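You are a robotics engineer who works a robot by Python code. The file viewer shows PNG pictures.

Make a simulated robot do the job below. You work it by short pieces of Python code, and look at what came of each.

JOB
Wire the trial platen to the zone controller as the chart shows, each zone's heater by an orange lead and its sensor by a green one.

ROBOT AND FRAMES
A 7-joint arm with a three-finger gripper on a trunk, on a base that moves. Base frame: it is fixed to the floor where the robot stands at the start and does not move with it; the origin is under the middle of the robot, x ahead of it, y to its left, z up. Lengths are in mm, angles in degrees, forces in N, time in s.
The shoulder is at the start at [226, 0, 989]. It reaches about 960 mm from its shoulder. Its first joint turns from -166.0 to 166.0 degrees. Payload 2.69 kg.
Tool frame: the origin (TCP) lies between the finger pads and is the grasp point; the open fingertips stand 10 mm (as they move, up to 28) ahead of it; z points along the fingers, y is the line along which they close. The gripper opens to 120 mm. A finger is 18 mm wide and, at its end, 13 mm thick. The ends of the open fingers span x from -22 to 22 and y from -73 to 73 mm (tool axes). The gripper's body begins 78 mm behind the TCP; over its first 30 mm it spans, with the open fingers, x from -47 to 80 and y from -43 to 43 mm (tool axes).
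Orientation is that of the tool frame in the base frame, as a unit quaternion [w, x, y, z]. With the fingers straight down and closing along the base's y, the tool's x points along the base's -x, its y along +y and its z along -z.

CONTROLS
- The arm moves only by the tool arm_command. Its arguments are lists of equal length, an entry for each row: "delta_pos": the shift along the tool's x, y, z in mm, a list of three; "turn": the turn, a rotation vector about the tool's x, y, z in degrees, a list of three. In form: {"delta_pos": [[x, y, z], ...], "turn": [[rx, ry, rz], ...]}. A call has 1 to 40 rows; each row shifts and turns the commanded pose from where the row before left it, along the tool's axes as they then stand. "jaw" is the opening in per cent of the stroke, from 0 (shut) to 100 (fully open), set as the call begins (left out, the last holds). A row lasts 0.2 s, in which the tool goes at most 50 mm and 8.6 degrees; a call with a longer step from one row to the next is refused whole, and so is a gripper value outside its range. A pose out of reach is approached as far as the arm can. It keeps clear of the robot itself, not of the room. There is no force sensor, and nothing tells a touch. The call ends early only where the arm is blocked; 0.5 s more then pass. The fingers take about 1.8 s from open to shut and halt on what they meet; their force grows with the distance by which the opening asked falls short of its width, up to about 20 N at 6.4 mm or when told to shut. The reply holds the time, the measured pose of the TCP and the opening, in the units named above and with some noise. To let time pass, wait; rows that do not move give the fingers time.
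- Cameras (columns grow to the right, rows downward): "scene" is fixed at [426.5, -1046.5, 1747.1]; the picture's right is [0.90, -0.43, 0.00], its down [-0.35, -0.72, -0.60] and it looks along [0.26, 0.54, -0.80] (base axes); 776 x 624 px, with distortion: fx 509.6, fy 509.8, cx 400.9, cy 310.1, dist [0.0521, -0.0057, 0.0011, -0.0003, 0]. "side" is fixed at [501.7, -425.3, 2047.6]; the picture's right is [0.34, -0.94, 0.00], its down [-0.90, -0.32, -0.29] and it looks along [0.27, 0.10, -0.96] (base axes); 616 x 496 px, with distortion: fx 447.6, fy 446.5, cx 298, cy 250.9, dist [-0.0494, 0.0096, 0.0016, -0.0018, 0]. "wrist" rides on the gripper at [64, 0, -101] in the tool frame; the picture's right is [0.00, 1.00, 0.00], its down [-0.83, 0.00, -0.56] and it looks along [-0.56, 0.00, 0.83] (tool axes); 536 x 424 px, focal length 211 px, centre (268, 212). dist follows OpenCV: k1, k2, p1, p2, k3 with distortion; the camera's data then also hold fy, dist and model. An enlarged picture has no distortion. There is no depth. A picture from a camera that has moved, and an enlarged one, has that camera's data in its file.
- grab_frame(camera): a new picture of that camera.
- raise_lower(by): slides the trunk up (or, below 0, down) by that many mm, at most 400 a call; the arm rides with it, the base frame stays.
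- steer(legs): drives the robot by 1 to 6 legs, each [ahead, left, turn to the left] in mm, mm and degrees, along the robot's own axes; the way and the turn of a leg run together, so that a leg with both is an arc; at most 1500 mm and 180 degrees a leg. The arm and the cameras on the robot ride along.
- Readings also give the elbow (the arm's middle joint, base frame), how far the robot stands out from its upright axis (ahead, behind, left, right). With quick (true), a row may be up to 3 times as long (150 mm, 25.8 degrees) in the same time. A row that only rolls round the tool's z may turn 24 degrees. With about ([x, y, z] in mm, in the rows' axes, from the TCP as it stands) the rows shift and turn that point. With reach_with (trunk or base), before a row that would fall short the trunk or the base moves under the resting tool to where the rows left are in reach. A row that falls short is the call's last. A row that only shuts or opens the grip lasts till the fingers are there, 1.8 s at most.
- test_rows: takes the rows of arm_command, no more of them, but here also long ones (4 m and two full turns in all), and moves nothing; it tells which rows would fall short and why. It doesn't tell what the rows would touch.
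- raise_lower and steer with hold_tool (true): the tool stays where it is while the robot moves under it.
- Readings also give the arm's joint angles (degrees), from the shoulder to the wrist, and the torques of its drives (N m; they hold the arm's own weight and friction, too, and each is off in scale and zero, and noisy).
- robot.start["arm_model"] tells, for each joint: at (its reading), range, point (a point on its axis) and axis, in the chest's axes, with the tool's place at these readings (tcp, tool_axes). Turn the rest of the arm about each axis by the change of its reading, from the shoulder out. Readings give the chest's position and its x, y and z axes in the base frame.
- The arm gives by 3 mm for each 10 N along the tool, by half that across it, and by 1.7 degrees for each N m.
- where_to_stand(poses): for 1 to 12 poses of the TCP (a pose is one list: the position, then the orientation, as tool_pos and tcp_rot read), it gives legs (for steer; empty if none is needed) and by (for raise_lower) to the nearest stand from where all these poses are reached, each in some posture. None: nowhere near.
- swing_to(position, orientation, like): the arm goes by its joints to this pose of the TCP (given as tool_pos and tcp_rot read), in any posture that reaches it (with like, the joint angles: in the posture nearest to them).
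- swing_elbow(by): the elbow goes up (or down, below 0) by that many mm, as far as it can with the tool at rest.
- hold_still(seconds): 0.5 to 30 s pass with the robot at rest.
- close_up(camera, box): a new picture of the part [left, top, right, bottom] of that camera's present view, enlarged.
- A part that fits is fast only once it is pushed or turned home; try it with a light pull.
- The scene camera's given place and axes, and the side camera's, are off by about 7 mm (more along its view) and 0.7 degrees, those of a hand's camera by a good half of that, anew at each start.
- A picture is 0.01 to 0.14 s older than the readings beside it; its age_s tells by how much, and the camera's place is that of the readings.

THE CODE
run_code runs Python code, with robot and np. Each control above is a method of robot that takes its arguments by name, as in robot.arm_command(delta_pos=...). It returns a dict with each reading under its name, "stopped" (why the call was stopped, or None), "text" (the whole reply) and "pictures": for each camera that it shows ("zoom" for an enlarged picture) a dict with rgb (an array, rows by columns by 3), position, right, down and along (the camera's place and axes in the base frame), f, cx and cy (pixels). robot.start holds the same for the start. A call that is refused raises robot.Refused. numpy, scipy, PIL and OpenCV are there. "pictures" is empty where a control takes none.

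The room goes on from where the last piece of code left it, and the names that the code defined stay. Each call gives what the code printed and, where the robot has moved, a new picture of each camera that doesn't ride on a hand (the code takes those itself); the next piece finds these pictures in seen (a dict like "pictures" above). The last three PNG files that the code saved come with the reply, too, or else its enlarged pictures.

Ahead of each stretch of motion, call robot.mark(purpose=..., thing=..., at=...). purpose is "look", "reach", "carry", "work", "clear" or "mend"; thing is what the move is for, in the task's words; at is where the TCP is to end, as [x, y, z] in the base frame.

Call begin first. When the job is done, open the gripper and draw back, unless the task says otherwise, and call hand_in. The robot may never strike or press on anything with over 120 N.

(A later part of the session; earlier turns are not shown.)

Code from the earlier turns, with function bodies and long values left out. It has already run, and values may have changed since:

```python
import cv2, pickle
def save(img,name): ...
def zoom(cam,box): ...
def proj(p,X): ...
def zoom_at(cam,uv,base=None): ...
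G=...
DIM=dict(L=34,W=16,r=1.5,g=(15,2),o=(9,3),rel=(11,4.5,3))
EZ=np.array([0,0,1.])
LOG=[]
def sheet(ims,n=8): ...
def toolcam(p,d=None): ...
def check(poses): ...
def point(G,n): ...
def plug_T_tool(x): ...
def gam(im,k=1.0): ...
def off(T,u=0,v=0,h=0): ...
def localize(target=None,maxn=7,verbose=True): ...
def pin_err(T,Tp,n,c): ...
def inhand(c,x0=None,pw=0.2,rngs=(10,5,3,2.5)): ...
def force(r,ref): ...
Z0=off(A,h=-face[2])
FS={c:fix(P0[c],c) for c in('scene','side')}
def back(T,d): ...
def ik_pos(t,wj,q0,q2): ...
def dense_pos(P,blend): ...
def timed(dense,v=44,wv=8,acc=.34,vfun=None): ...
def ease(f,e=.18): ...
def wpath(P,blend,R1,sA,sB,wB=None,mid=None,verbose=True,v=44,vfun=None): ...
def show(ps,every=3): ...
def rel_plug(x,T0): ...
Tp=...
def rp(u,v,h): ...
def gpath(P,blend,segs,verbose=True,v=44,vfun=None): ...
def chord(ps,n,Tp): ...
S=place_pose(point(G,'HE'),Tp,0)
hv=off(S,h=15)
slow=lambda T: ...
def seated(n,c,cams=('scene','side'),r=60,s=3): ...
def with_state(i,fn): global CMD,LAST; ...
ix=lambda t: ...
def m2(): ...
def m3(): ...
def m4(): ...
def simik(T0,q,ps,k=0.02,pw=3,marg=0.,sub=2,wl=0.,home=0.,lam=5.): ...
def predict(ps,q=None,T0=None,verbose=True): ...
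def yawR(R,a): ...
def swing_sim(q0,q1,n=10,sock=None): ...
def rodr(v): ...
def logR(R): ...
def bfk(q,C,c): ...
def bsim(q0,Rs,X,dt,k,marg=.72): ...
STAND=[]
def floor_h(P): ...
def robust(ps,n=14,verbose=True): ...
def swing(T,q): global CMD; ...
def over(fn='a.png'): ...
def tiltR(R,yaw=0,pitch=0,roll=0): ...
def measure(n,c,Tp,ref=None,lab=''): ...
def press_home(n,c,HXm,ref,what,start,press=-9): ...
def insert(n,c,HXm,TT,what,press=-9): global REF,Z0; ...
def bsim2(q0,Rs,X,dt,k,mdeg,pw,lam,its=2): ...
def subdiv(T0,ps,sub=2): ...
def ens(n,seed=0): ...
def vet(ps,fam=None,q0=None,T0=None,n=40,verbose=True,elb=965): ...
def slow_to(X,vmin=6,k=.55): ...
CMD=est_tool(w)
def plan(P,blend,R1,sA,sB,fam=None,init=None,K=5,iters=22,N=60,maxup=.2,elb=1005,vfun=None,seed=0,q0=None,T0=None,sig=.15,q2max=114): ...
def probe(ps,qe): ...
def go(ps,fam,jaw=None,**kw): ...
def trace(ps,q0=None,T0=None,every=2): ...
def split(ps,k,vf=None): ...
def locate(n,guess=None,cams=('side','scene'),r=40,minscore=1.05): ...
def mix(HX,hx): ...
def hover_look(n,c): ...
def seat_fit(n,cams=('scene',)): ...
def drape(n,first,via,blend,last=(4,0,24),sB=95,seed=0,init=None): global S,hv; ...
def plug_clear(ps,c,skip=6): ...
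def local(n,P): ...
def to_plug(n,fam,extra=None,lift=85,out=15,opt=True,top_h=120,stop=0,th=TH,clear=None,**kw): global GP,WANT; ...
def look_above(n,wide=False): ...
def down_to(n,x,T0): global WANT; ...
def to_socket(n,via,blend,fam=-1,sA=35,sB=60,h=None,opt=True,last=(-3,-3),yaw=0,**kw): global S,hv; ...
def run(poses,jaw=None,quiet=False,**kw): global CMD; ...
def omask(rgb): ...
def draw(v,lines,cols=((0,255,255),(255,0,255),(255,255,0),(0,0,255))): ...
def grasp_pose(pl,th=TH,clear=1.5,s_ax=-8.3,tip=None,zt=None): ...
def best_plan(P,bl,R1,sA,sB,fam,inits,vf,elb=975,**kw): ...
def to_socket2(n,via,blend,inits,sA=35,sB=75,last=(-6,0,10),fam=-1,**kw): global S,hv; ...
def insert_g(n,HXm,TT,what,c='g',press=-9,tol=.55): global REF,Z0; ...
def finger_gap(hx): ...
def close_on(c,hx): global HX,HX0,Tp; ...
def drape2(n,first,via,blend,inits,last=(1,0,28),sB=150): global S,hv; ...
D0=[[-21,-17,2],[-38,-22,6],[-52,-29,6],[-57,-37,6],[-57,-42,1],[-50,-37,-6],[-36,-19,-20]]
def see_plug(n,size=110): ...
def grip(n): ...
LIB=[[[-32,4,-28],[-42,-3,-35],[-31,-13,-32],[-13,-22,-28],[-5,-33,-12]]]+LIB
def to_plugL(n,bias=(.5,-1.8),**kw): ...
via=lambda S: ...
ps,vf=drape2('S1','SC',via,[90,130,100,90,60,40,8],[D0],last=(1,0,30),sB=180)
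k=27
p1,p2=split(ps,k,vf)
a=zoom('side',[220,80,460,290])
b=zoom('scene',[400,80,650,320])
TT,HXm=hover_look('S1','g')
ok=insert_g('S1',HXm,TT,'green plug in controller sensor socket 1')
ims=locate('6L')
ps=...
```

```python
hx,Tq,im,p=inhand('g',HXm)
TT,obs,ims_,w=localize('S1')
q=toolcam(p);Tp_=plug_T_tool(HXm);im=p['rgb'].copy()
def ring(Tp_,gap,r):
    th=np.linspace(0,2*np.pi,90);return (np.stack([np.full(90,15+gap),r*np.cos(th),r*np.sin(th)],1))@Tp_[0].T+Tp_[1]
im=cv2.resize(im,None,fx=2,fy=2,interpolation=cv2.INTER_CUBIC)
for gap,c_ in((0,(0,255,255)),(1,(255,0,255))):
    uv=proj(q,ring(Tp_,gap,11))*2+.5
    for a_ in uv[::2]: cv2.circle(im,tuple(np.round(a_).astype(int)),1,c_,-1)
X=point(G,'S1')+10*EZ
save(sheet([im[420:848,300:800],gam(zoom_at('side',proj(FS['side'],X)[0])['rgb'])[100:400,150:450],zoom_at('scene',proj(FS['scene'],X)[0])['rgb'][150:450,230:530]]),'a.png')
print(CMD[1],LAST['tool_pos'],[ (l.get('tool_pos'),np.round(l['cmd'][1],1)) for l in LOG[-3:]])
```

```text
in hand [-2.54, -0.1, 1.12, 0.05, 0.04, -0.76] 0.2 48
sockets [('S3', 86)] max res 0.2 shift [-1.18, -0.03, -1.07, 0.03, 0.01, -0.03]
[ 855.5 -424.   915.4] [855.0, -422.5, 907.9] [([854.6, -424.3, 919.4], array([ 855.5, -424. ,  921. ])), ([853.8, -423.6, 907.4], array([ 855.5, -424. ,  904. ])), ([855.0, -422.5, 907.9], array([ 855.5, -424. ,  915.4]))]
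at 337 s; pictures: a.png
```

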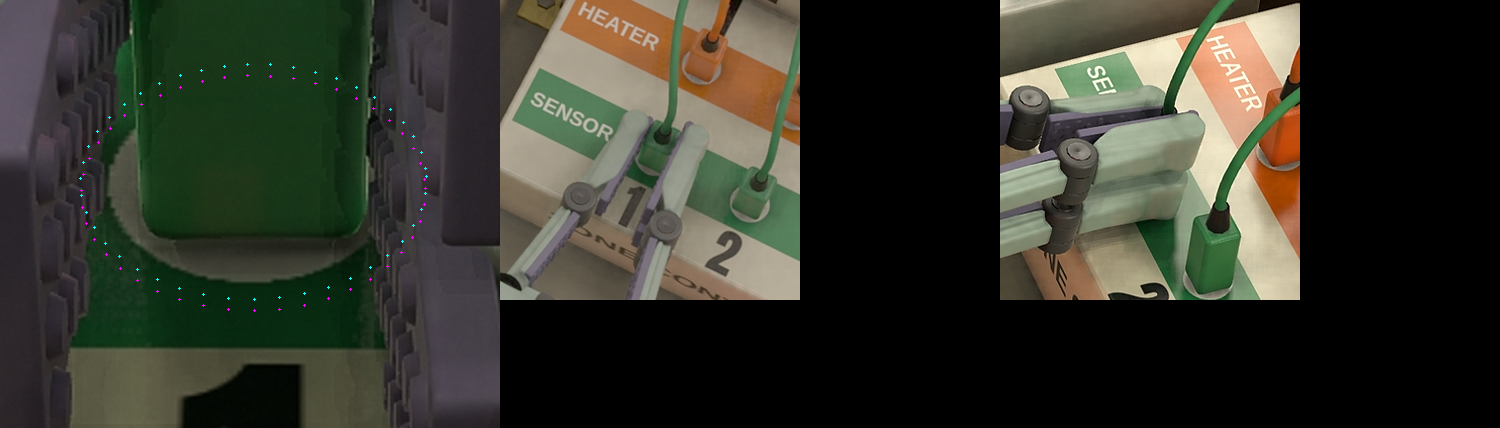

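```python
def foot():
    p=zoom('wrist',[218,165,308,236]);I=p['rgb'].astype(float);c=I[250:400,255:285].mean(1);gr=c[:,1]-.5*(c[:,0]+c[:,2]);gr=gr/(c.sum(1)/3)
    wh=np.nonzero(gr<.25)[0];runs=np.split(wh,np.nonzero(np.diff(wh)>1)[0]+1);return [(int(r[0])+250,len(r)) for r in runs if len(r)>3]
print('before',foot())
robot.mark(purpose='work',thing='press the green plug in controller sensor socket 1 home',at=Z0[1].tolist())
run([off(Z0,h=h) for h in(-3,-8,-12,-12.5)],quiet=True)
tip,face,TT=measure('S1','g',plug_T_tool(HXm),REF,'pressed');print(foot(),LAST['tool_pos'])
robot.mark(purpose='work',thing='light pull on the green plug in controller sensor socket 1',at=off(Z0,h=1)[1].tolist())
run([off(Z0,h=h) for h in(-5,0,1,1)],quiet=True)
tip,face,TT=measure('S1','g',plug_T_tool(HXm),REF,'pulled');print(foot(),LAST['tool_pos'])
```

```text
before [(330, 20), (385, 15)]
pressed tip [0.22, -0.07, -13.66] face [0.01, -0.06, 0.34] n 1 F [-1.3 -0.7 13.5]
[(331, 17), (381, 15)] [853.4, -423.6, 907.2]
pulled tip [-0.16, 0.34, -13.12] face [-0.12, 0.35, 0.88] n 1 F [ 1.  -3.  -3.6]
[(330, 21), (385, 15)] [855.0, -423.3, 909.1]
at 338 s; pictures: scene, side, 1604_zoom.png, 1605_zoom.png, 1606_zoom.png
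```

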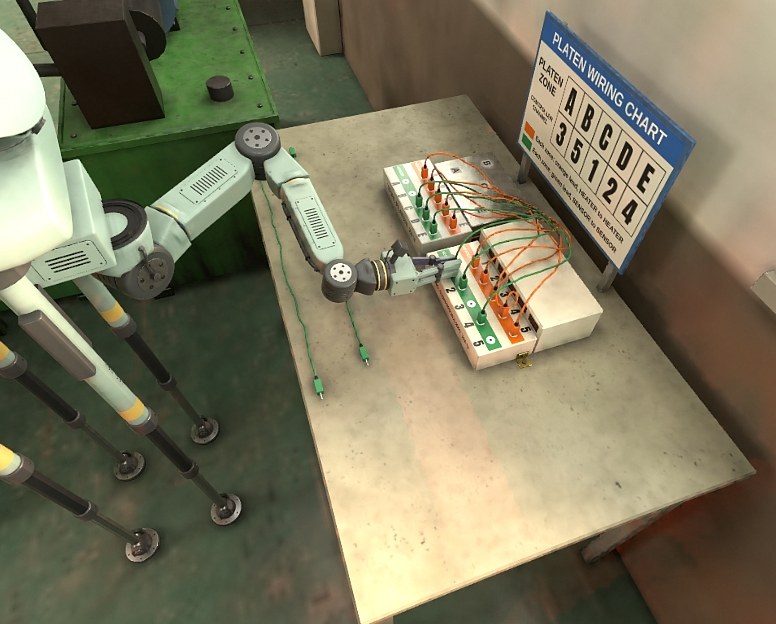

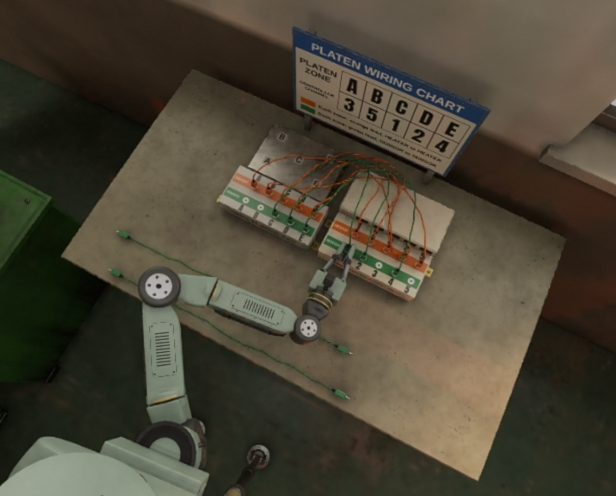

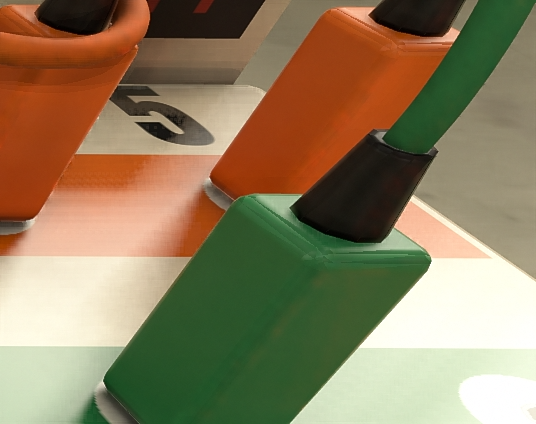

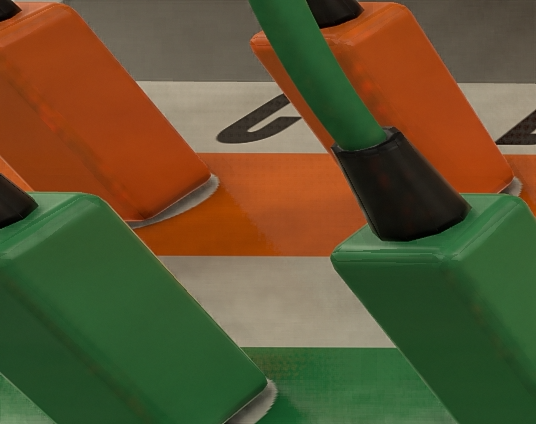

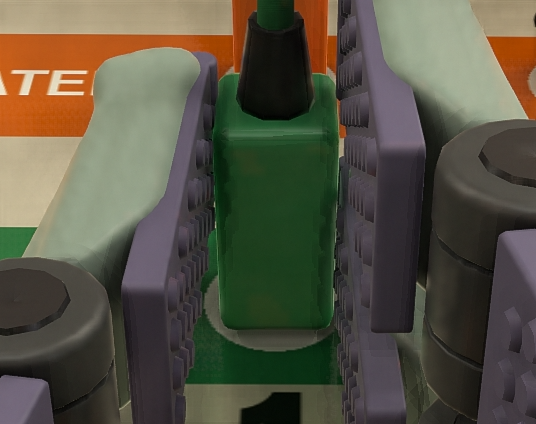

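```python
STAND.append('S1')
g,ps,ok2=to_plugL('6L',iters=30);print(ok2,check(ps));trace(ps,every=3)
assert ok2
```

```text
position error 6.797231167613118
31 rows; elbow min 1024, end 1059..1124; fam 1.00; err 2.1/2.4; step 13/14; margin 0 j2; hand clr 31 wrist 113; end [-83, 108, 96, 84, 79, 85, 98] OK
plan cost 38.0 -> 24.8 offsets [[2, -37, -24], [-1, -25, -30], [-8, -19, -34], [-15, -8, -29], [-17, -5, -17]]
31 rows; elbow min 987, end 1059..1093; fam 1.00; err 1.5/1.8; step 15/15; margin 4 j4; hand clr 31 wrist 113; end [-84, 105, 92, 84, 83, 89, 97] OK
True every row is in reach
0 [ -73. -321.   36.] [-35, 98, 101, 125, -7, -81, 78] 1031
3 [-141. -310.   83.] [-41, 102, 95, 139, -9, -85, 79] 1060
6 [-161. -270.  133.] [-62, 104, 96, 143, 15, -59, 82] 1071
9 [-178. -211.  139.] [-81, 96, 94, 138, 47, -22, 75] 1025
12 [-197. -134.  131.] [-92, 97, 81, 129, 46, 18, 69] 1038
15 [-224.  -26.  120.] [-92, 97, 74, 109, 40, 59, 85] 1037
18 [-253.   92.  108.] [-87, 105, 78, 88, 43, 85, 95] 1088
21 [-276.  185.   98.] [-86, 112, 82, 81, 58, 92, 100] 1127
24 [-292.  257.   39.] [-83, 112, 90, 82, 76, 91, 98] 1120
27 [-292.  265.  -12.] [-83, 107, 92, 84, 81, 89, 97] 1088
30 [-292.  267.  -26.] [-84, 104, 91, 84, 83, 89, 97] 1076
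at 338 s; pictures: scene, side
```

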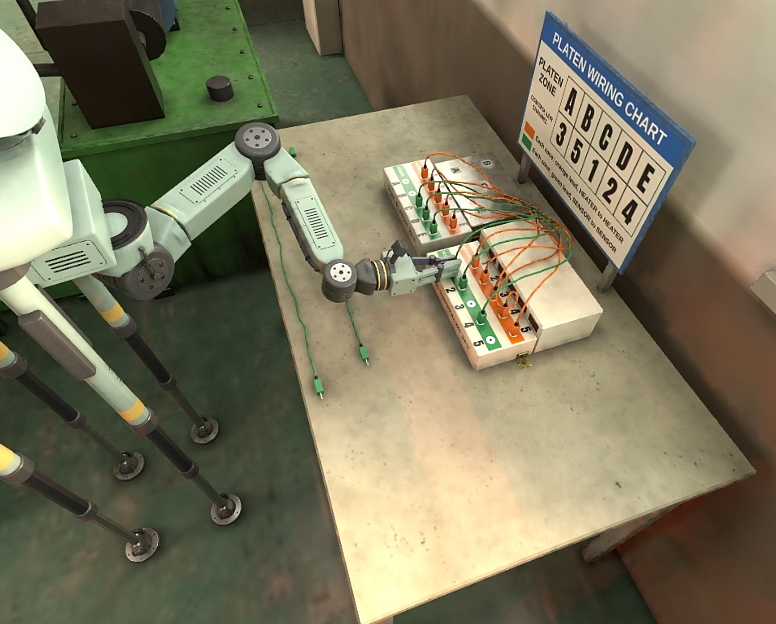

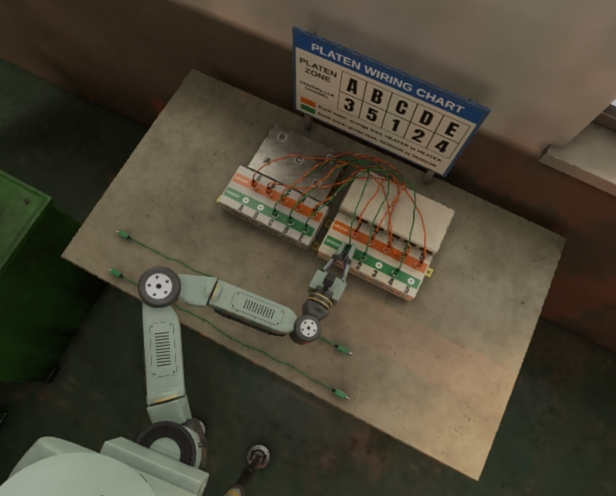

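```python
robot.mark(purpose='reach',thing='green lead for zone A, left plug',at=g[1].tolist())
go(ps,1,jaw=24)
grip('6L')
_=seat_fit('S1')
LIB=[[[-20,-1,-24],[-29,-14,-35],[-19,-17,-32],[-1,-27,-17],[18,-41,-11]]]+LIB
ps,ok=to_socket2('SA',lambda S:[CMD[1]+[0,-30,160],rp(-190,105,230),off(S,-45,-3,80)[1]],[80,80,45],[LIB[0],LIB[1],LIB[5],LIB[6]],sA=35,sB=70,last=(-4,0,12),iters=32)
print(ok,len(ps));trace(ps,every=3)
```

```text
t 345.6 pos [717.7, 188.6, 851.8] w 24.2 q [-83, 106, 94, 84, 82, 88, 97] elbow [352, 130, 1085] chest z 989.6 stop None
   meas-cmd [-1.2 -0.3  1.7] rot(tool) [-0.47, -0.01, 0.26]
6L seen [719.9, 202.1, 825.9, 82.1] vs fixed [-0.2, -0.7, 1.3, 0.2] 0.36 [225, 254] tool-cmd [-0.5  0.3  1.1]
rel [-1.09, 0.29, 0.52, 0.27, -0.02, -0.38] vs wanted [-0.8  0.3 -0.1  0.3 -0.  -0.4]
t 346.4 pos [716.6, 190.7, 850.3] w 13.9 q [-83, 106, 94, 84, 82, 88, 98] elbow [355, 129, 1085] chest z 989.5 stop None
   meas-cmd [-2.3  1.8  0.2] rot(tool) [-0.55, 0.07, 0.27]
in hand [-1.6, -0.1, 1.43, 0.01, -0.01, -0.07] 0.19 49
HX [-1.16, -0.1, 0.65, 0.01, -0.01, -0.07] finger gap 2.38
S1 gap 0.44 yaw -0.3 0.23 88
plan cost 44.5 -> 19.3 offsets [[-15, -10, -27], [-20, -22, -32], [-14, -23, -31], [-1, -25, -11], [8, -35, -1]]
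31 rows; elbow min 1007, end 1029..1096; fam -1.00; err 1.0/1.1; step 15/16; margin 6 j2; hand clr 36 wrist 124; end [-78, 105, 104, 121, 8, -34, 67] OK
plan cost 89.8 -> 19.4 offsets [[-17, -11, -25], [-22, -22, -31], [-15, -23, -25], [1, -26, -11], [5, -34, 1]]
31 rows; elbow min 1006, end 1028..1097; fam -1.00; err 1.0/1.1; step 15/16; margin 6 j2; hand clr 36 wrist 124; end [-78, 105, 104, 121, 8, -34, 67] OK
plan cost 61.3 -> 19.3 offsets [[-21, -12, -22], [-21, -22, -29], [-13, -24, -24], [3, -25, -11], [9, -35, -1]]
31 rows; elbow min 1006, end 1029..1099; fam -1.00; err 1.1/1.4; step 15/15; margin 5 j2; hand clr 36 wrist 124; end [-78, 105, 104, 121, 9, -34, 67] OK
plan cost 24.9 -> 19.2 offsets [[-24, -13, -22], [-25, -22, -26], [-17, -22, -24], [-1, -25, -10], [6, -35, 0]]
31 rows; elbow min 1006, end 1029..1098; fam -1.00; err 1.0/1.2; step 15/16; margin 5 j2; hand clr 36 wrist 124; end [-78, 105, 104, 121, 9, -34, 67] OK
chose 3
plug clearance 23 at [-84.  -1.  69.] | hand 35 [ 22.  33. -20.] [-292.  266.  -24.]
True 33
0 [-292.  264.  -13.] [-84, 106, 92, 84, 81, 89, 97] 1090
3 [-290.  250.   63.] [-86, 105, 81, 77, 71, 95, 106] 1091
6 [-285.  239.   99.] [-85, 100, 74, 66, 57, 100, 115] 1060
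9 [-269.  213.  144.] [-85, 95, 68, 62, 42, 98, 109] 1033
12 [-226.  153.  194.] [-90, 91, 65, 80, 36, 74, 88] 1009
15 [-194.  109.  206.] [-99, 92, 70, 105, 45, 37, 68] 1013
18 [-168.   72.  191.] [-101, 94, 84, 121, 55, -5, 60] 1015
21 [-144.   35.  153.] [-95, 108, 95, 128, 30, -28, 58] 1097
24 [-103.   -2.   92.] [-83, 115, 101, 126, 7, -33, 59] 1136
27 [-78.  -1.  59.] [-78, 108, 104, 122, 9, -34, 64] 1093
30 [-74.  -1.  49.] [-78, 105, 104, 121, 9, -34, 66] 1077
at 346 s; pictures: scene, side, a.png
```

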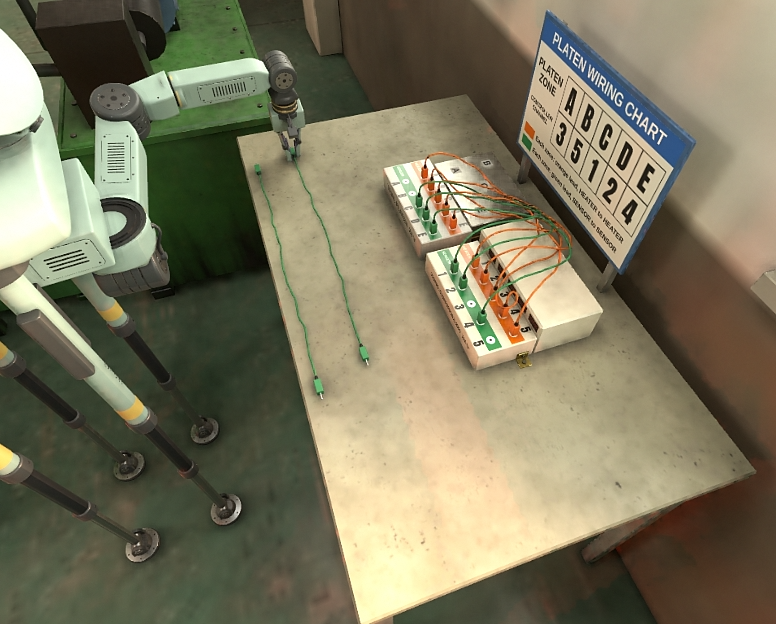

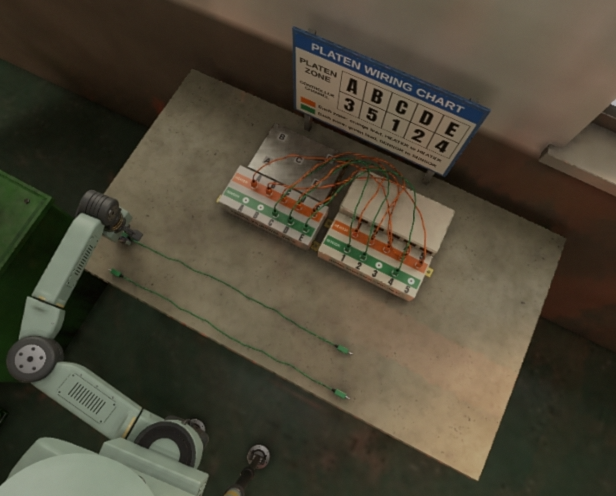

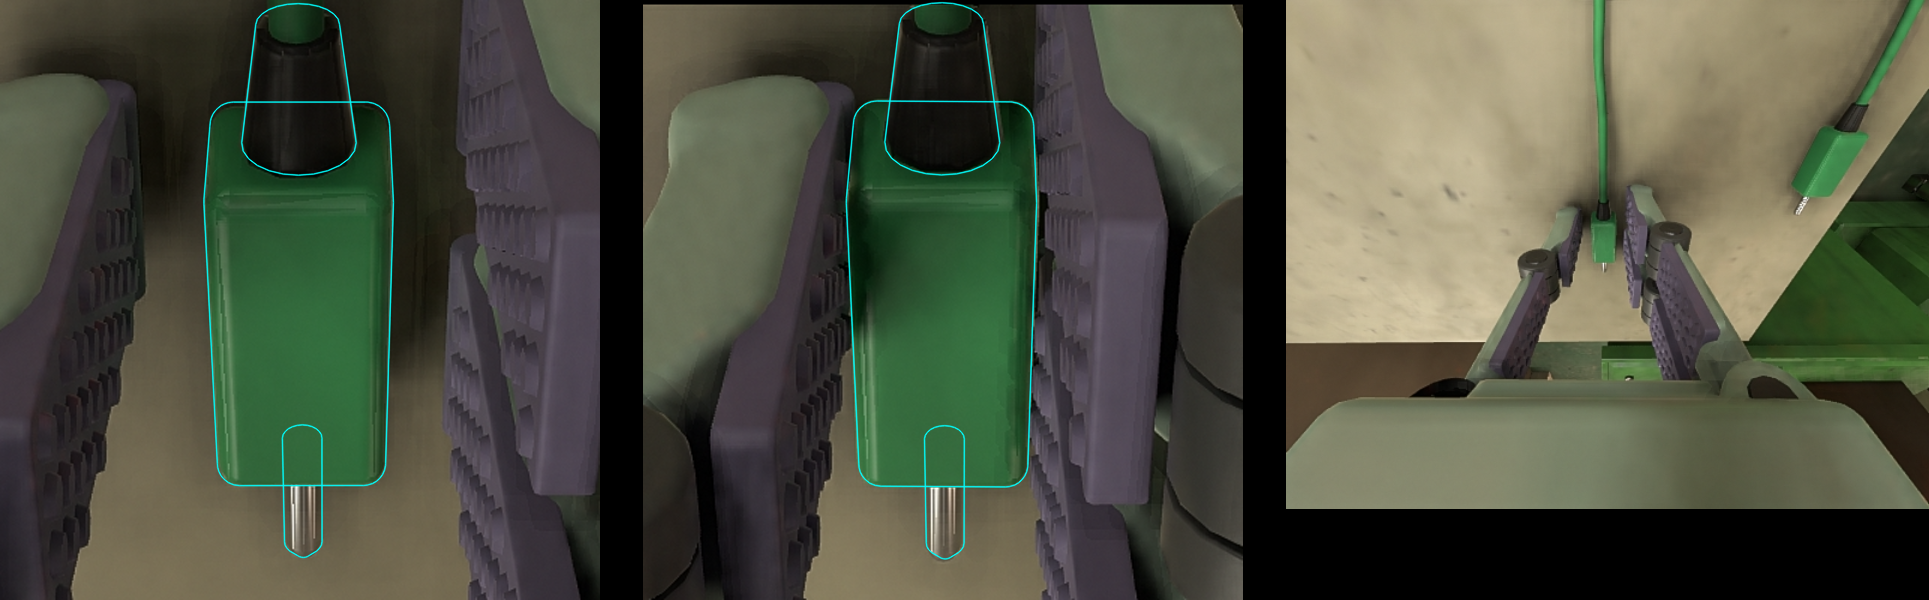

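```python
robot.mark(purpose='carry',thing='green lead to platen zone A sensor socket',at=S[1].tolist())
r=go(ps,-1)
TT,HXm=hover_look('SA','g')
```

```text
t 353.5 pos [897.1, -103.9, 923.1] w 14.4 q [-79, 102, 102, 121, 7, -33, 71] elbow [382, 126, 1058] chest z 987.9 stop None
   meas-cmd [-1.4  2.1 -3.8] rot(tool) [-0.12, 0.03, -0.12]
sockets [('SA', 63)] max res 0.1 shift [-1.01, 0.04, -0.96, 0.0, 0.02, -0.0]
in hand [-1.46, -0.1, 1.38, 0.01, -0.01, 0.02] 0.14 49
HXm [-1.08, -0.1, 0.7, 0.01, -0.01, -0.02] tip [-0.45, 1.7, 3.09] tool-cmd [-1.7  2.4 -4.1]
at 354 s; pictures: scene, side, a.png
```

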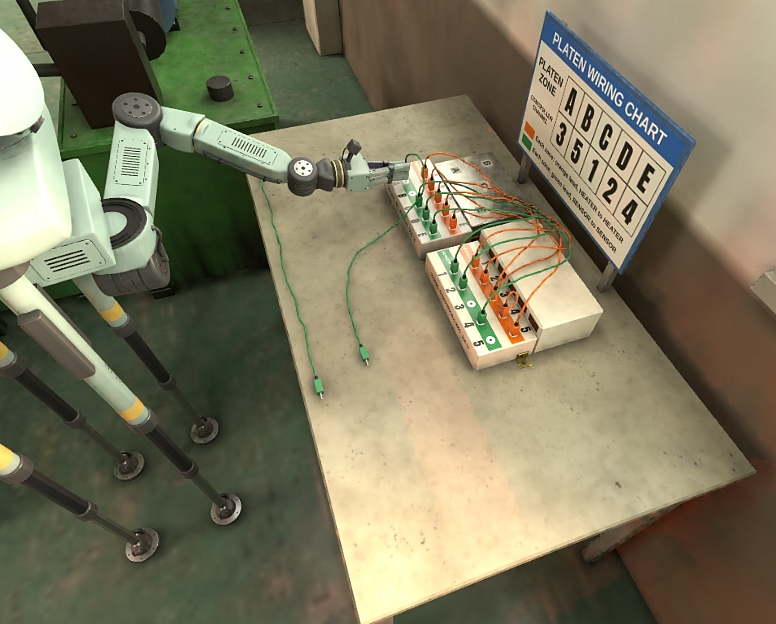

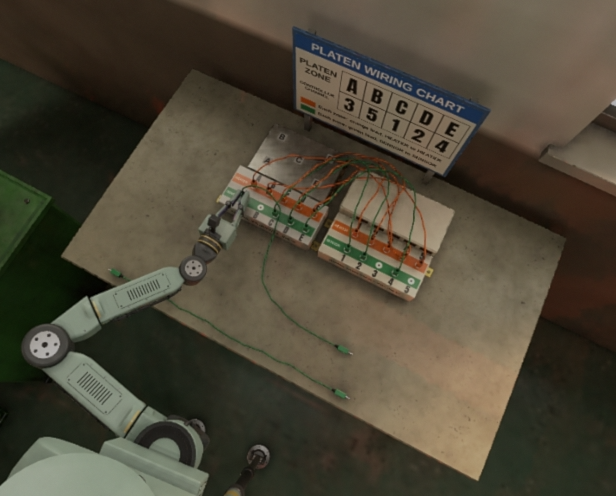

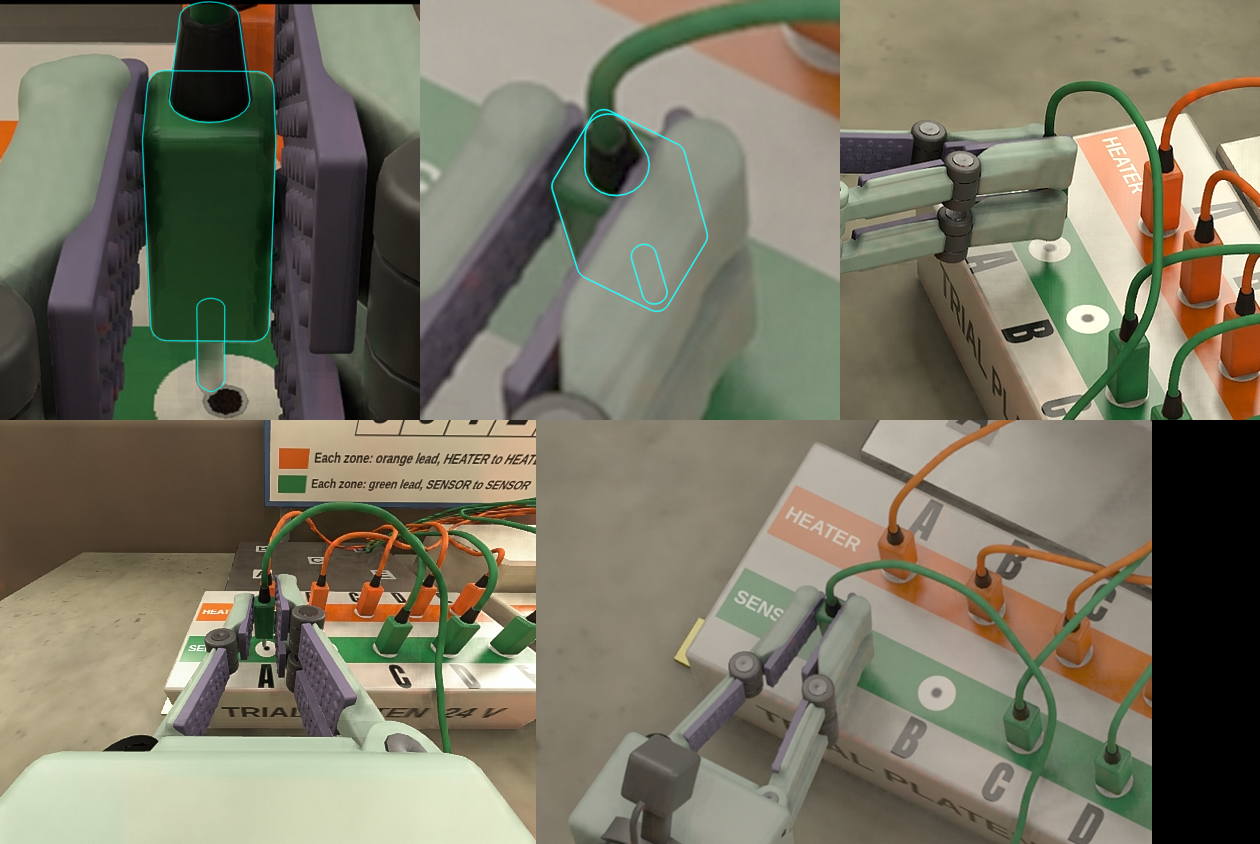

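```python
def measure(n,c,Tp,ref=None,lab=''):
    TT,obs,ims,w=localize(n,verbose=False)
    if not obs: TT=(TT[0],TT[1]+np.array([-1.1,.3,-1.3]))
    tip,face=pin_err(TT,Tp,n,c)
    print(lab,'tip',np.round(tip,2).tolist(),'face',np.round(face,2).tolist(),'n',len(obs),'F',force(LAST,ref)[0] if ref else '');return tip,face,TT
def band():
    f=[b for b in foot() if 305<b[0]<350];return f[0][1] if f else 99
def press_home(n,c,HXm,ref,what,start,press=-10.5):
    hs=list(np.arange(start,press,-4.))+[press,press]
    run([off(Z0,h=h) for h in hs],quiet=True)
    tip,face,TT=measure(n,c,plug_T_tool(HXm),ref,'pressed');b=band();print('foot',foot())
    if b>19: print('NOT HOME');return False
    robot.mark(purpose='work',thing='light pull on the '+what,at=off(Z0,h=2.2)[1].tolist())
    run([off(Z0,h=h) for h in(-4,1.2,2.2,2.2)],quiet=True)
    tip2,face2,TT=measure(n,c,plug_T_tool(HXm),ref,'pulled');b=band();print('foot',foot())
    ok=b<=22;print('HOLDS' if ok else 'CAME LOOSE')
    if ok and n not in STAND: STAND.append(n)
    return ok
def insert_g(n,HXm,TT,what,c='g',press=-10.5):
    global Z0,REF
    Tp=plug_T_tool(HXm);tip,face=pin_err(TT,Tp,n,c);REF=LAST;pl=DIM[c][0]
    Z0=off(CMD,-tip[0],-tip[1],-face[2])
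    robot.mark(purpose='work',thing='press the '+what+' home',at=Z0[1].tolist())
    h0=face[2]
    if np.hypot(tip[0],tip[1])>1.3:
        run([off(Z0,h=h) for h in (h0-.3*(h0-pl),pl+1.3)],quiet=True)
        tip,face,TT=measure(n,c,Tp,REF,'over');Z0=off(CMD,-tip[0],-tip[1],-face[2]);h0=face[2]
        hs=[max(pl+.3,h0-.6),pl-2.5,pl-6]
    else: hs=[h0-.3*(h0-pl),pl+.5,pl-2.5,pl-6]
    run([off(Z0,h=h) for h in hs],quiet=True)
    tip,face,TT=measure(n,c,Tp,REF,'entered')
    if tip[2]>-2.4 or np.hypot(tip[0],tip[1])>1.4: print('NOT IN');return False
    return press_home(n,c,HXm,REF,what,pl-10,press)
ok=insert_g('SA',HXm,TT,'green plug in sensor socket A')
p=zoom('wrist',[218,165,308,236])
ims=locate('6R');save(sheet(ims+[p['rgb']]),'a.png')
if ok:
    g,ps,ok2=to_plug('6R',-1,opt=True,iters=24,out=0);print(ok2,check(ps));trace(ps,every=3)
```

```text
over tip [0.16, -0.82, 1.25] face [0.16, -0.82, 15.25] n 1 F [-0.4  0.1  0.1]
entered tip [0.59, -0.35, -4.97] face [0.55, -0.37, 9.03] n 1 F [0.9 0.2 3.3]
pressed tip [1.33, 0.14, -15.65] face [1.07, 0.09, -1.66] n 1 F [ 3.9  2.1 18.8]
foot [(315, 18), (366, 7)]
pulled tip [1.11, 0.21, -15.5] face [1.11, 0.21, -1.5] n 1 F [-0.8 -1.1  1.2]
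foot [(317, 19), (370, 7)]
HOLDS
6R scores [1.44, 1.28] [622.9, -502.8, 824.7, 262.5] row [-292.9 -431.2] moved [-0.3 -0.5] 0.35 127
26 rows; elbow min 1040, end 1040..1080; fam -1.00; err 1.6/2.1; step 17/18; margin 0 j2; hand clr 31 wrist 110; end [-25, 99, 81, 116, -103, -86, 5] OK
plan cost 23.2 -> 13.7 offsets [[-21, -1, 20], [-18, 4, 16], [-14, 4, 11], [-9, 4, 6], [-5, 1, 0]]
26 rows; elbow min 1040, end 1040..1083; fam -1.00; err 0.8/0.9; step 10/10; margin 8 j2; hand clr 31 wrist 110; end [-25, 98, 81, 116, -102, -87, 4] OK
True every row is in reach
0 [-74.  -1.  34.] [-78, 101, 103, 121, 8, -34, 72] 1048
3 [-139.  -12.   80.] [-87, 108, 97, 134, -1, -40, 70] 1095
6 [-150.  -39.  123.] [-81, 112, 85, 137, -29, -61, 63] 1124
9 [-168.  -84.  137.] [-71, 110, 72, 134, -54, -80, 56] 1122
12 [-204. -175.  125.] [-58, 109, 65, 127, -81, -92, 51] 1120
15 [-245. -281.  109.] [-42, 109, 65, 118, -100, -99, 33] 1122
18 [-287. -388.   79.] [-28, 107, 70, 112, -112, -95, 12] 1104
21 [-293. -415.   -2.] [-25, 101, 78, 115, -105, -88, 5] 1061
24 [-293. -418.  -23.] [-25, 99, 80, 116, -103, -87, 5] 1050
27 [-293. -419.  -27.] [-25, 98, 80, 116, -102, -87, 4] 1046
at 357 s; pictures: scene, side, a.png
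```

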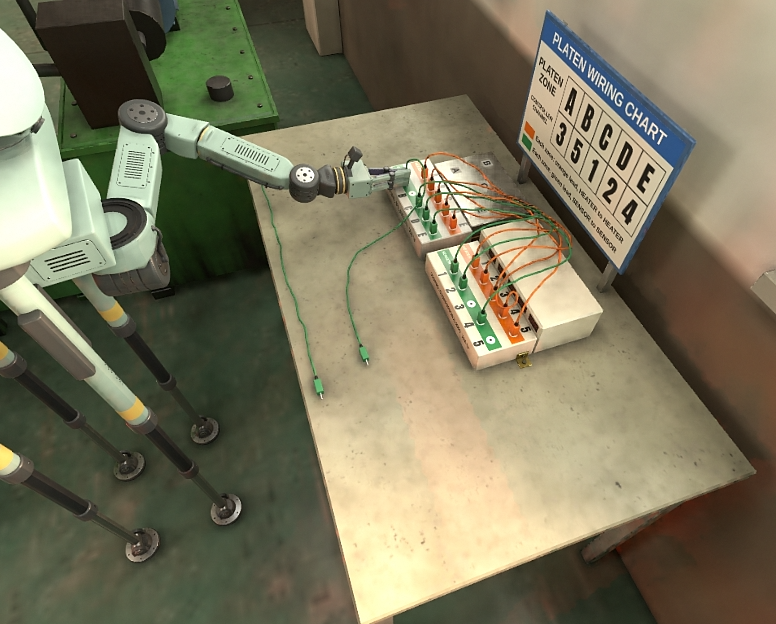

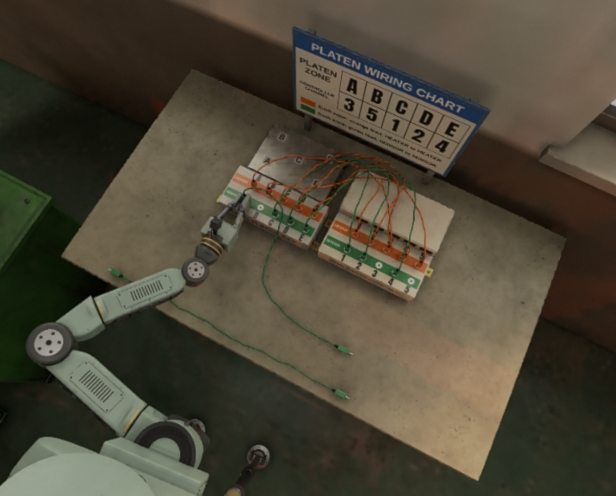

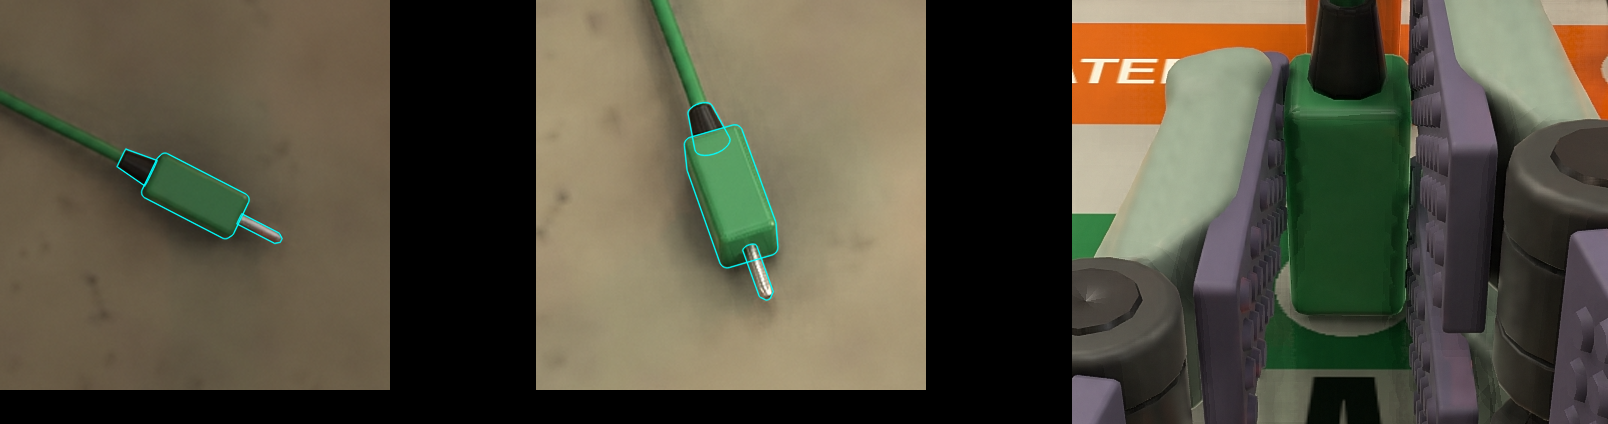

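```python
robot.mark(purpose='reach',thing='free plug of the zone A green lead',at=g[1].tolist())
go(ps,-1,jaw=24)
grip('6R')
_=seat_fit('SA')
via=lambda S:[CMD[1]+[5,10,200],rp(-140,-300,490),rp(115,-265,490),rp(140,-385,290),off(S,110,0,185)[1],off(S,6,0,125)[1]]
ps,vf=drape2('S3','SA',via,[90,130,100,80,55,40,8],[D0,D0],last=(1,0,30),sB=180);trace(ps,every=3)
print([round(chord([T],'SA',Tp)) for T in ps])
```

```text
t 363.7 pos [623.6, -487.5, 851.1] w 24.2 q [-25, 102, 83, 116, -104, -83, 5] elbow [609, -98, 1069] chest z 990.0 stop None
   meas-cmd [-0.9  3.2  0.8] rot(tool) [-0.35, 0.38, -0.17]
6R seen [621.7, -503.1, 824.8, 262.5] vs fixed [-1.3, -0.3, 0.1, -0.0] 0.33 [198, 230] tool-cmd [-1.1  2.3 -0.1]
rel [-3.08, 0.07, 0.72, 0.24, -0.28, 0.12] vs wanted [-2.8  0.1  0.1  0.2 -0.3  0.1]
correct
6R seen [622.0, -503.1, 825.0, 262.3] vs fixed [-0.9, -0.3, 0.3, -0.2] 0.32 [185, 234] tool-cmd [-0.7  2.1 -0.9]
rel [-0.83, -0.05, -0.33, 0.3, -0.4, 0.37]
t 365.2 pos [624.6, -494.3, 849.5] w 14.3 q [-25, 102, 83, 116, -104, -83, 5] elbow [610, -101, 1065] chest z 989.9 stop None
   meas-cmd [ 0.3 -1.4 -1. ] rot(tool) [-0.41, 0.31, 0.16]
in hand [-0.31, -0.1, 0.49, 0.02, -0.39, -0.22] 0.17 49
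HX [0.1, -0.1, -0.24, 0.02, -0.39, -0.22] finger gap 0.98
SA gap 0.24 yaw -0.9 0.21 83
plan cost 21.6 -> 21.1 offsets [[-15, -16, 1], [-29, -22, 3], [-42, -28, 1], [-47, -34, -2], [-48, -39, -3], [-42, -37, -8], [-33, -19, -19]]
39 rows; elbow min 976, end 976..1092; fam -1.00; err 0.7/0.8; step 9/9; margin 3 j2; hand clr 36 wrist 121; end [-18, 99, 101, 117, -11, -88, 77] OK
plan cost 21.6 -> 20.8 offsets [[-16, -16, 3], [-29, -21, 3], [-41, -27, 0], [-46, -34, -2], [-47, -39, -2], [-41, -37, -7], [-32, -21, -19]]
39 rows; elbow min 975, end 975..1090; fam -1.00; err 0.7/0.8; step 9/9; margin 3 j2; hand clr 36 wrist 121; end [-18, 99, 101, 117, -10, -88, 77] OK
chose 1
True chord 540
plug clearance 26 at [ -72. -418.   69.] | hand 35 [ 22.  33. -20.] [-293. -421.  -24.]
0 [-293. -420.  -13.] [-25, 102, 81, 115, -106, -85, 5] 1073
3 [-290. -414.  103.] [-26, 109, 68, 111, -111, -93, 7] 1121
6 [-266. -393.  220.] [-31, 115, 54, 111, -101, -96, 12] 1158
9 [-214. -355.  332.] [-34, 115, 45, 105, -89, -95, 28] 1164
12 [-152. -317.  437.] [-35, 115, 41, 99, -71, -87, 44] 1164
15 [ -40. -287.  489.] [-30, 113, 50, 87, -48, -72, 54] 1153
18 [  85. -279.  474.] [-19, 109, 63, 70, -23, -54, 58] 1123
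21 [ 129. -333.  377.] [-19, 101, 72, 71, -10, -37, 62] 1072
24 [ 125. -379.  297.] [-18, 107, 85, 75, -20, -40, 76] 1095
27 [  59. -410.  231.] [-17, 112, 91, 89, -28, -62, 88] 1124
30 [ -49. -418.  162.] [-20, 109, 91, 112, -24, -82, 84] 1106
33 [ -71. -418.   77.] [-19, 101, 98, 117, -14, -88, 78] 1057
36 [ -73. -418.   53.] [-19, 99, 100, 117, -11, -88, 77] 1041
[480, 475, 470, 468, 465, 463, 460, 457, 458, 464, 474, 487, 501, 512, 521, 527, 532, 537, 540, 535, 527, 520, 516, 511, 506, 499, 489, 477, 464, 451, 440, 429, 423, 421, 419, 419, 418, 418, 418]
at 365 s; pictures: scene, side, a.png
```

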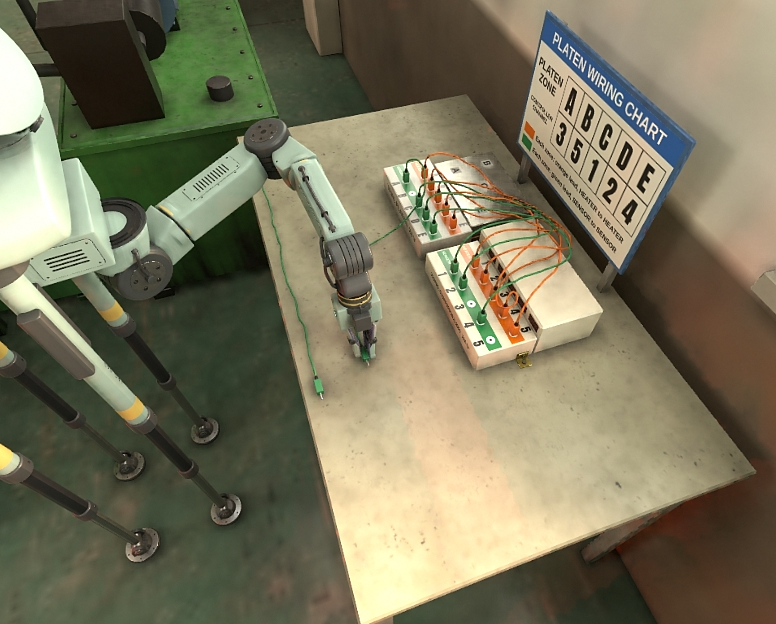

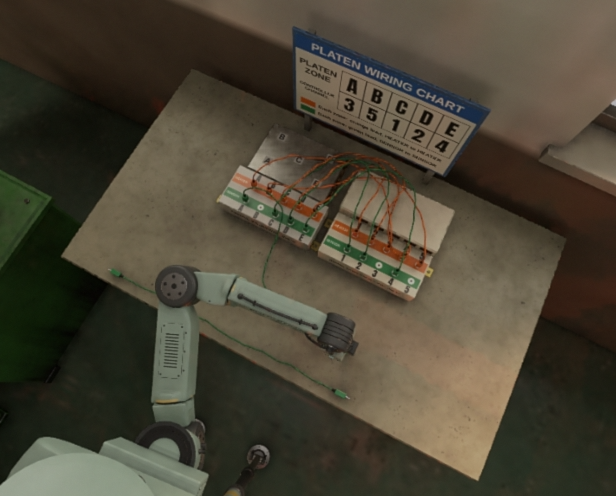

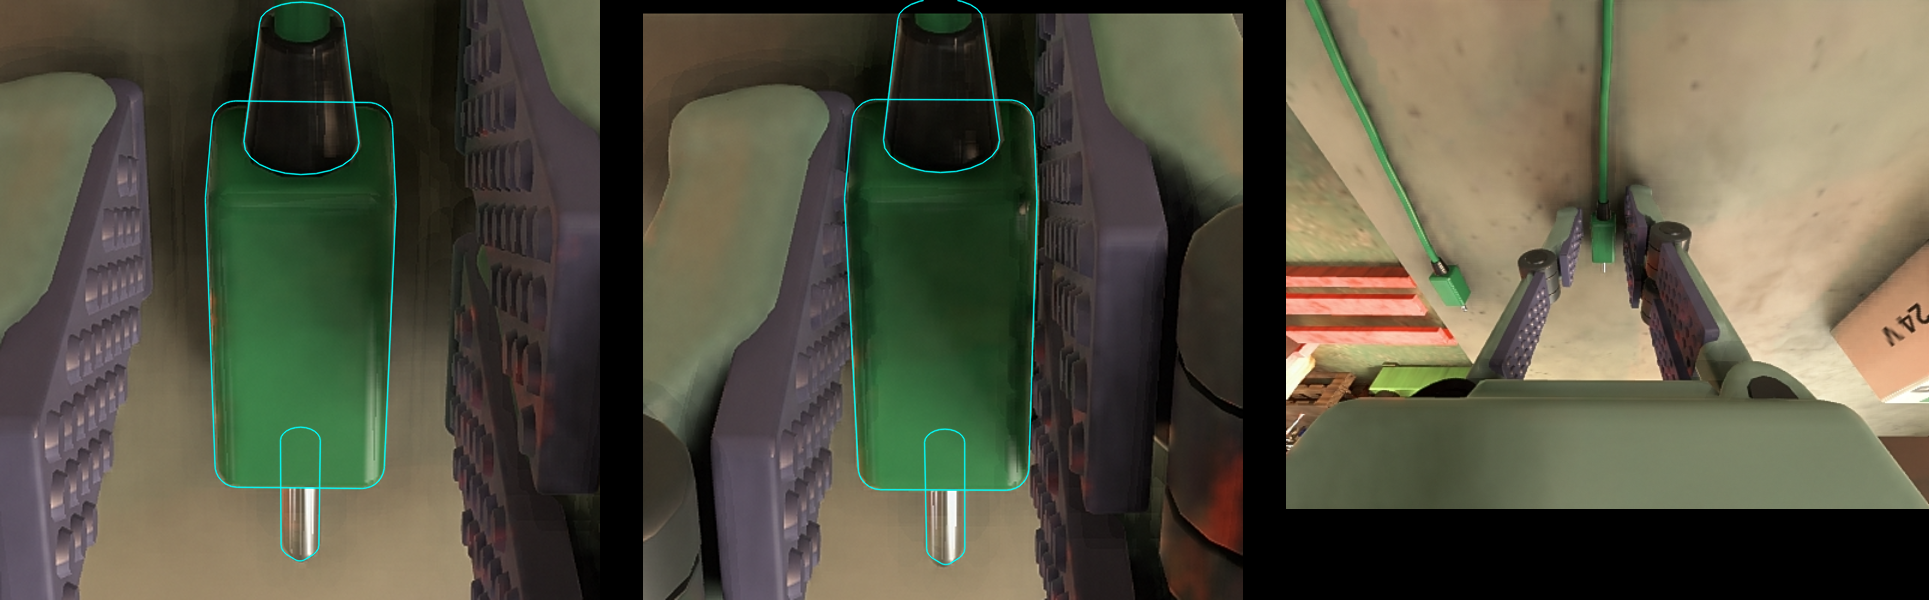

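```python
k=25;p1,p2=split(ps,k,vf)
robot.mark(purpose='carry',thing='green lead of zone A to controller sensor socket 3',at=S[1].tolist())
go(p1,-1,elb=955)
a=zoom('side',[220,80,460,290]);b=zoom('scene',[390,100,640,340])
save(sheet([gam(a['rgb']),b['rgb']]),'a.png')
```

```text
t 371.1 pos [1028.9, -517.4, 1148.6] w 14.2 q [-18, 109, 88, 79, -23, -46, 80] elbow [610, -142, 1104] chest z 986.7 stop None
   meas-cmd [-0.8  0.4 -4.3] rot(tool) [-0.0, -0.38, 0.03]
at 371 s; pictures: scene, side, a.png
```

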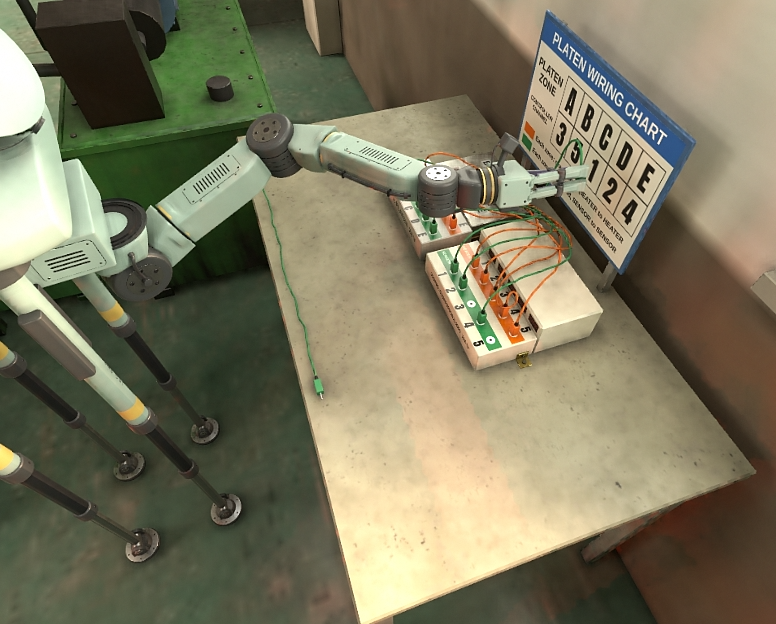

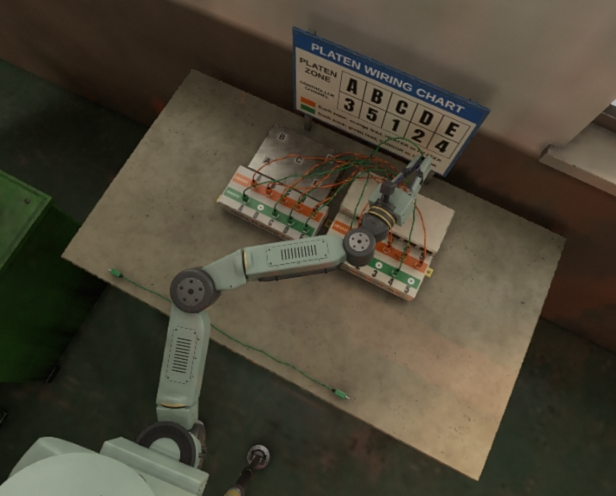

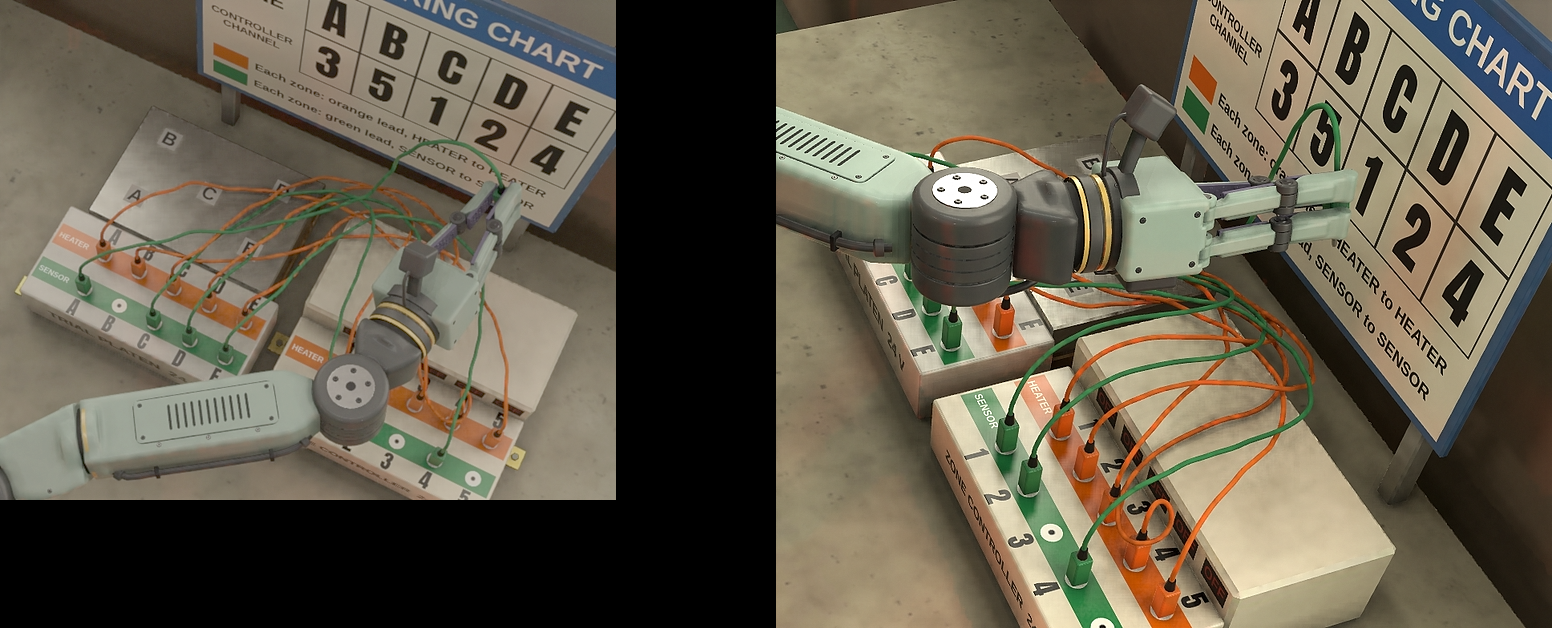

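```python
hv2=off(hv,h=1.2);p2b=[T for T in p2 if T[1][2]>hv2[1][2]+.5]
go(p2b+[hv2,hv2],-1,elb=955)
TT,HXm=hover_look('S3','g')
```

```text
t 374.5 pos [841.2, -519.1, 922.3] w 13.9 q [-18, 100, 101, 117, -11, -88, 76] elbow [626, -137, 1042] chest z 986.8 stop None
   meas-cmd [-1.4  0.3 -4.6] rot(tool) [-0.09, 0.02, 0.08]
sockets [('S3', 70), ('S5', 76)] max res 0.2 shift [-0.87, 0.6, -1.39, 0.04, 0.01, -0.02]
in hand [-0.47, -0.1, 0.76, 0.01, -0.38, -0.14] 0.3 49
HXm [0.1, -0.1, -0.25, 0.02, -0.39, -0.18] tip [0.46, 0.19, 3.41] tool-cmd [-1.2  1.  -5.3]
at 375 s; pictures: scene, side, a.png
```

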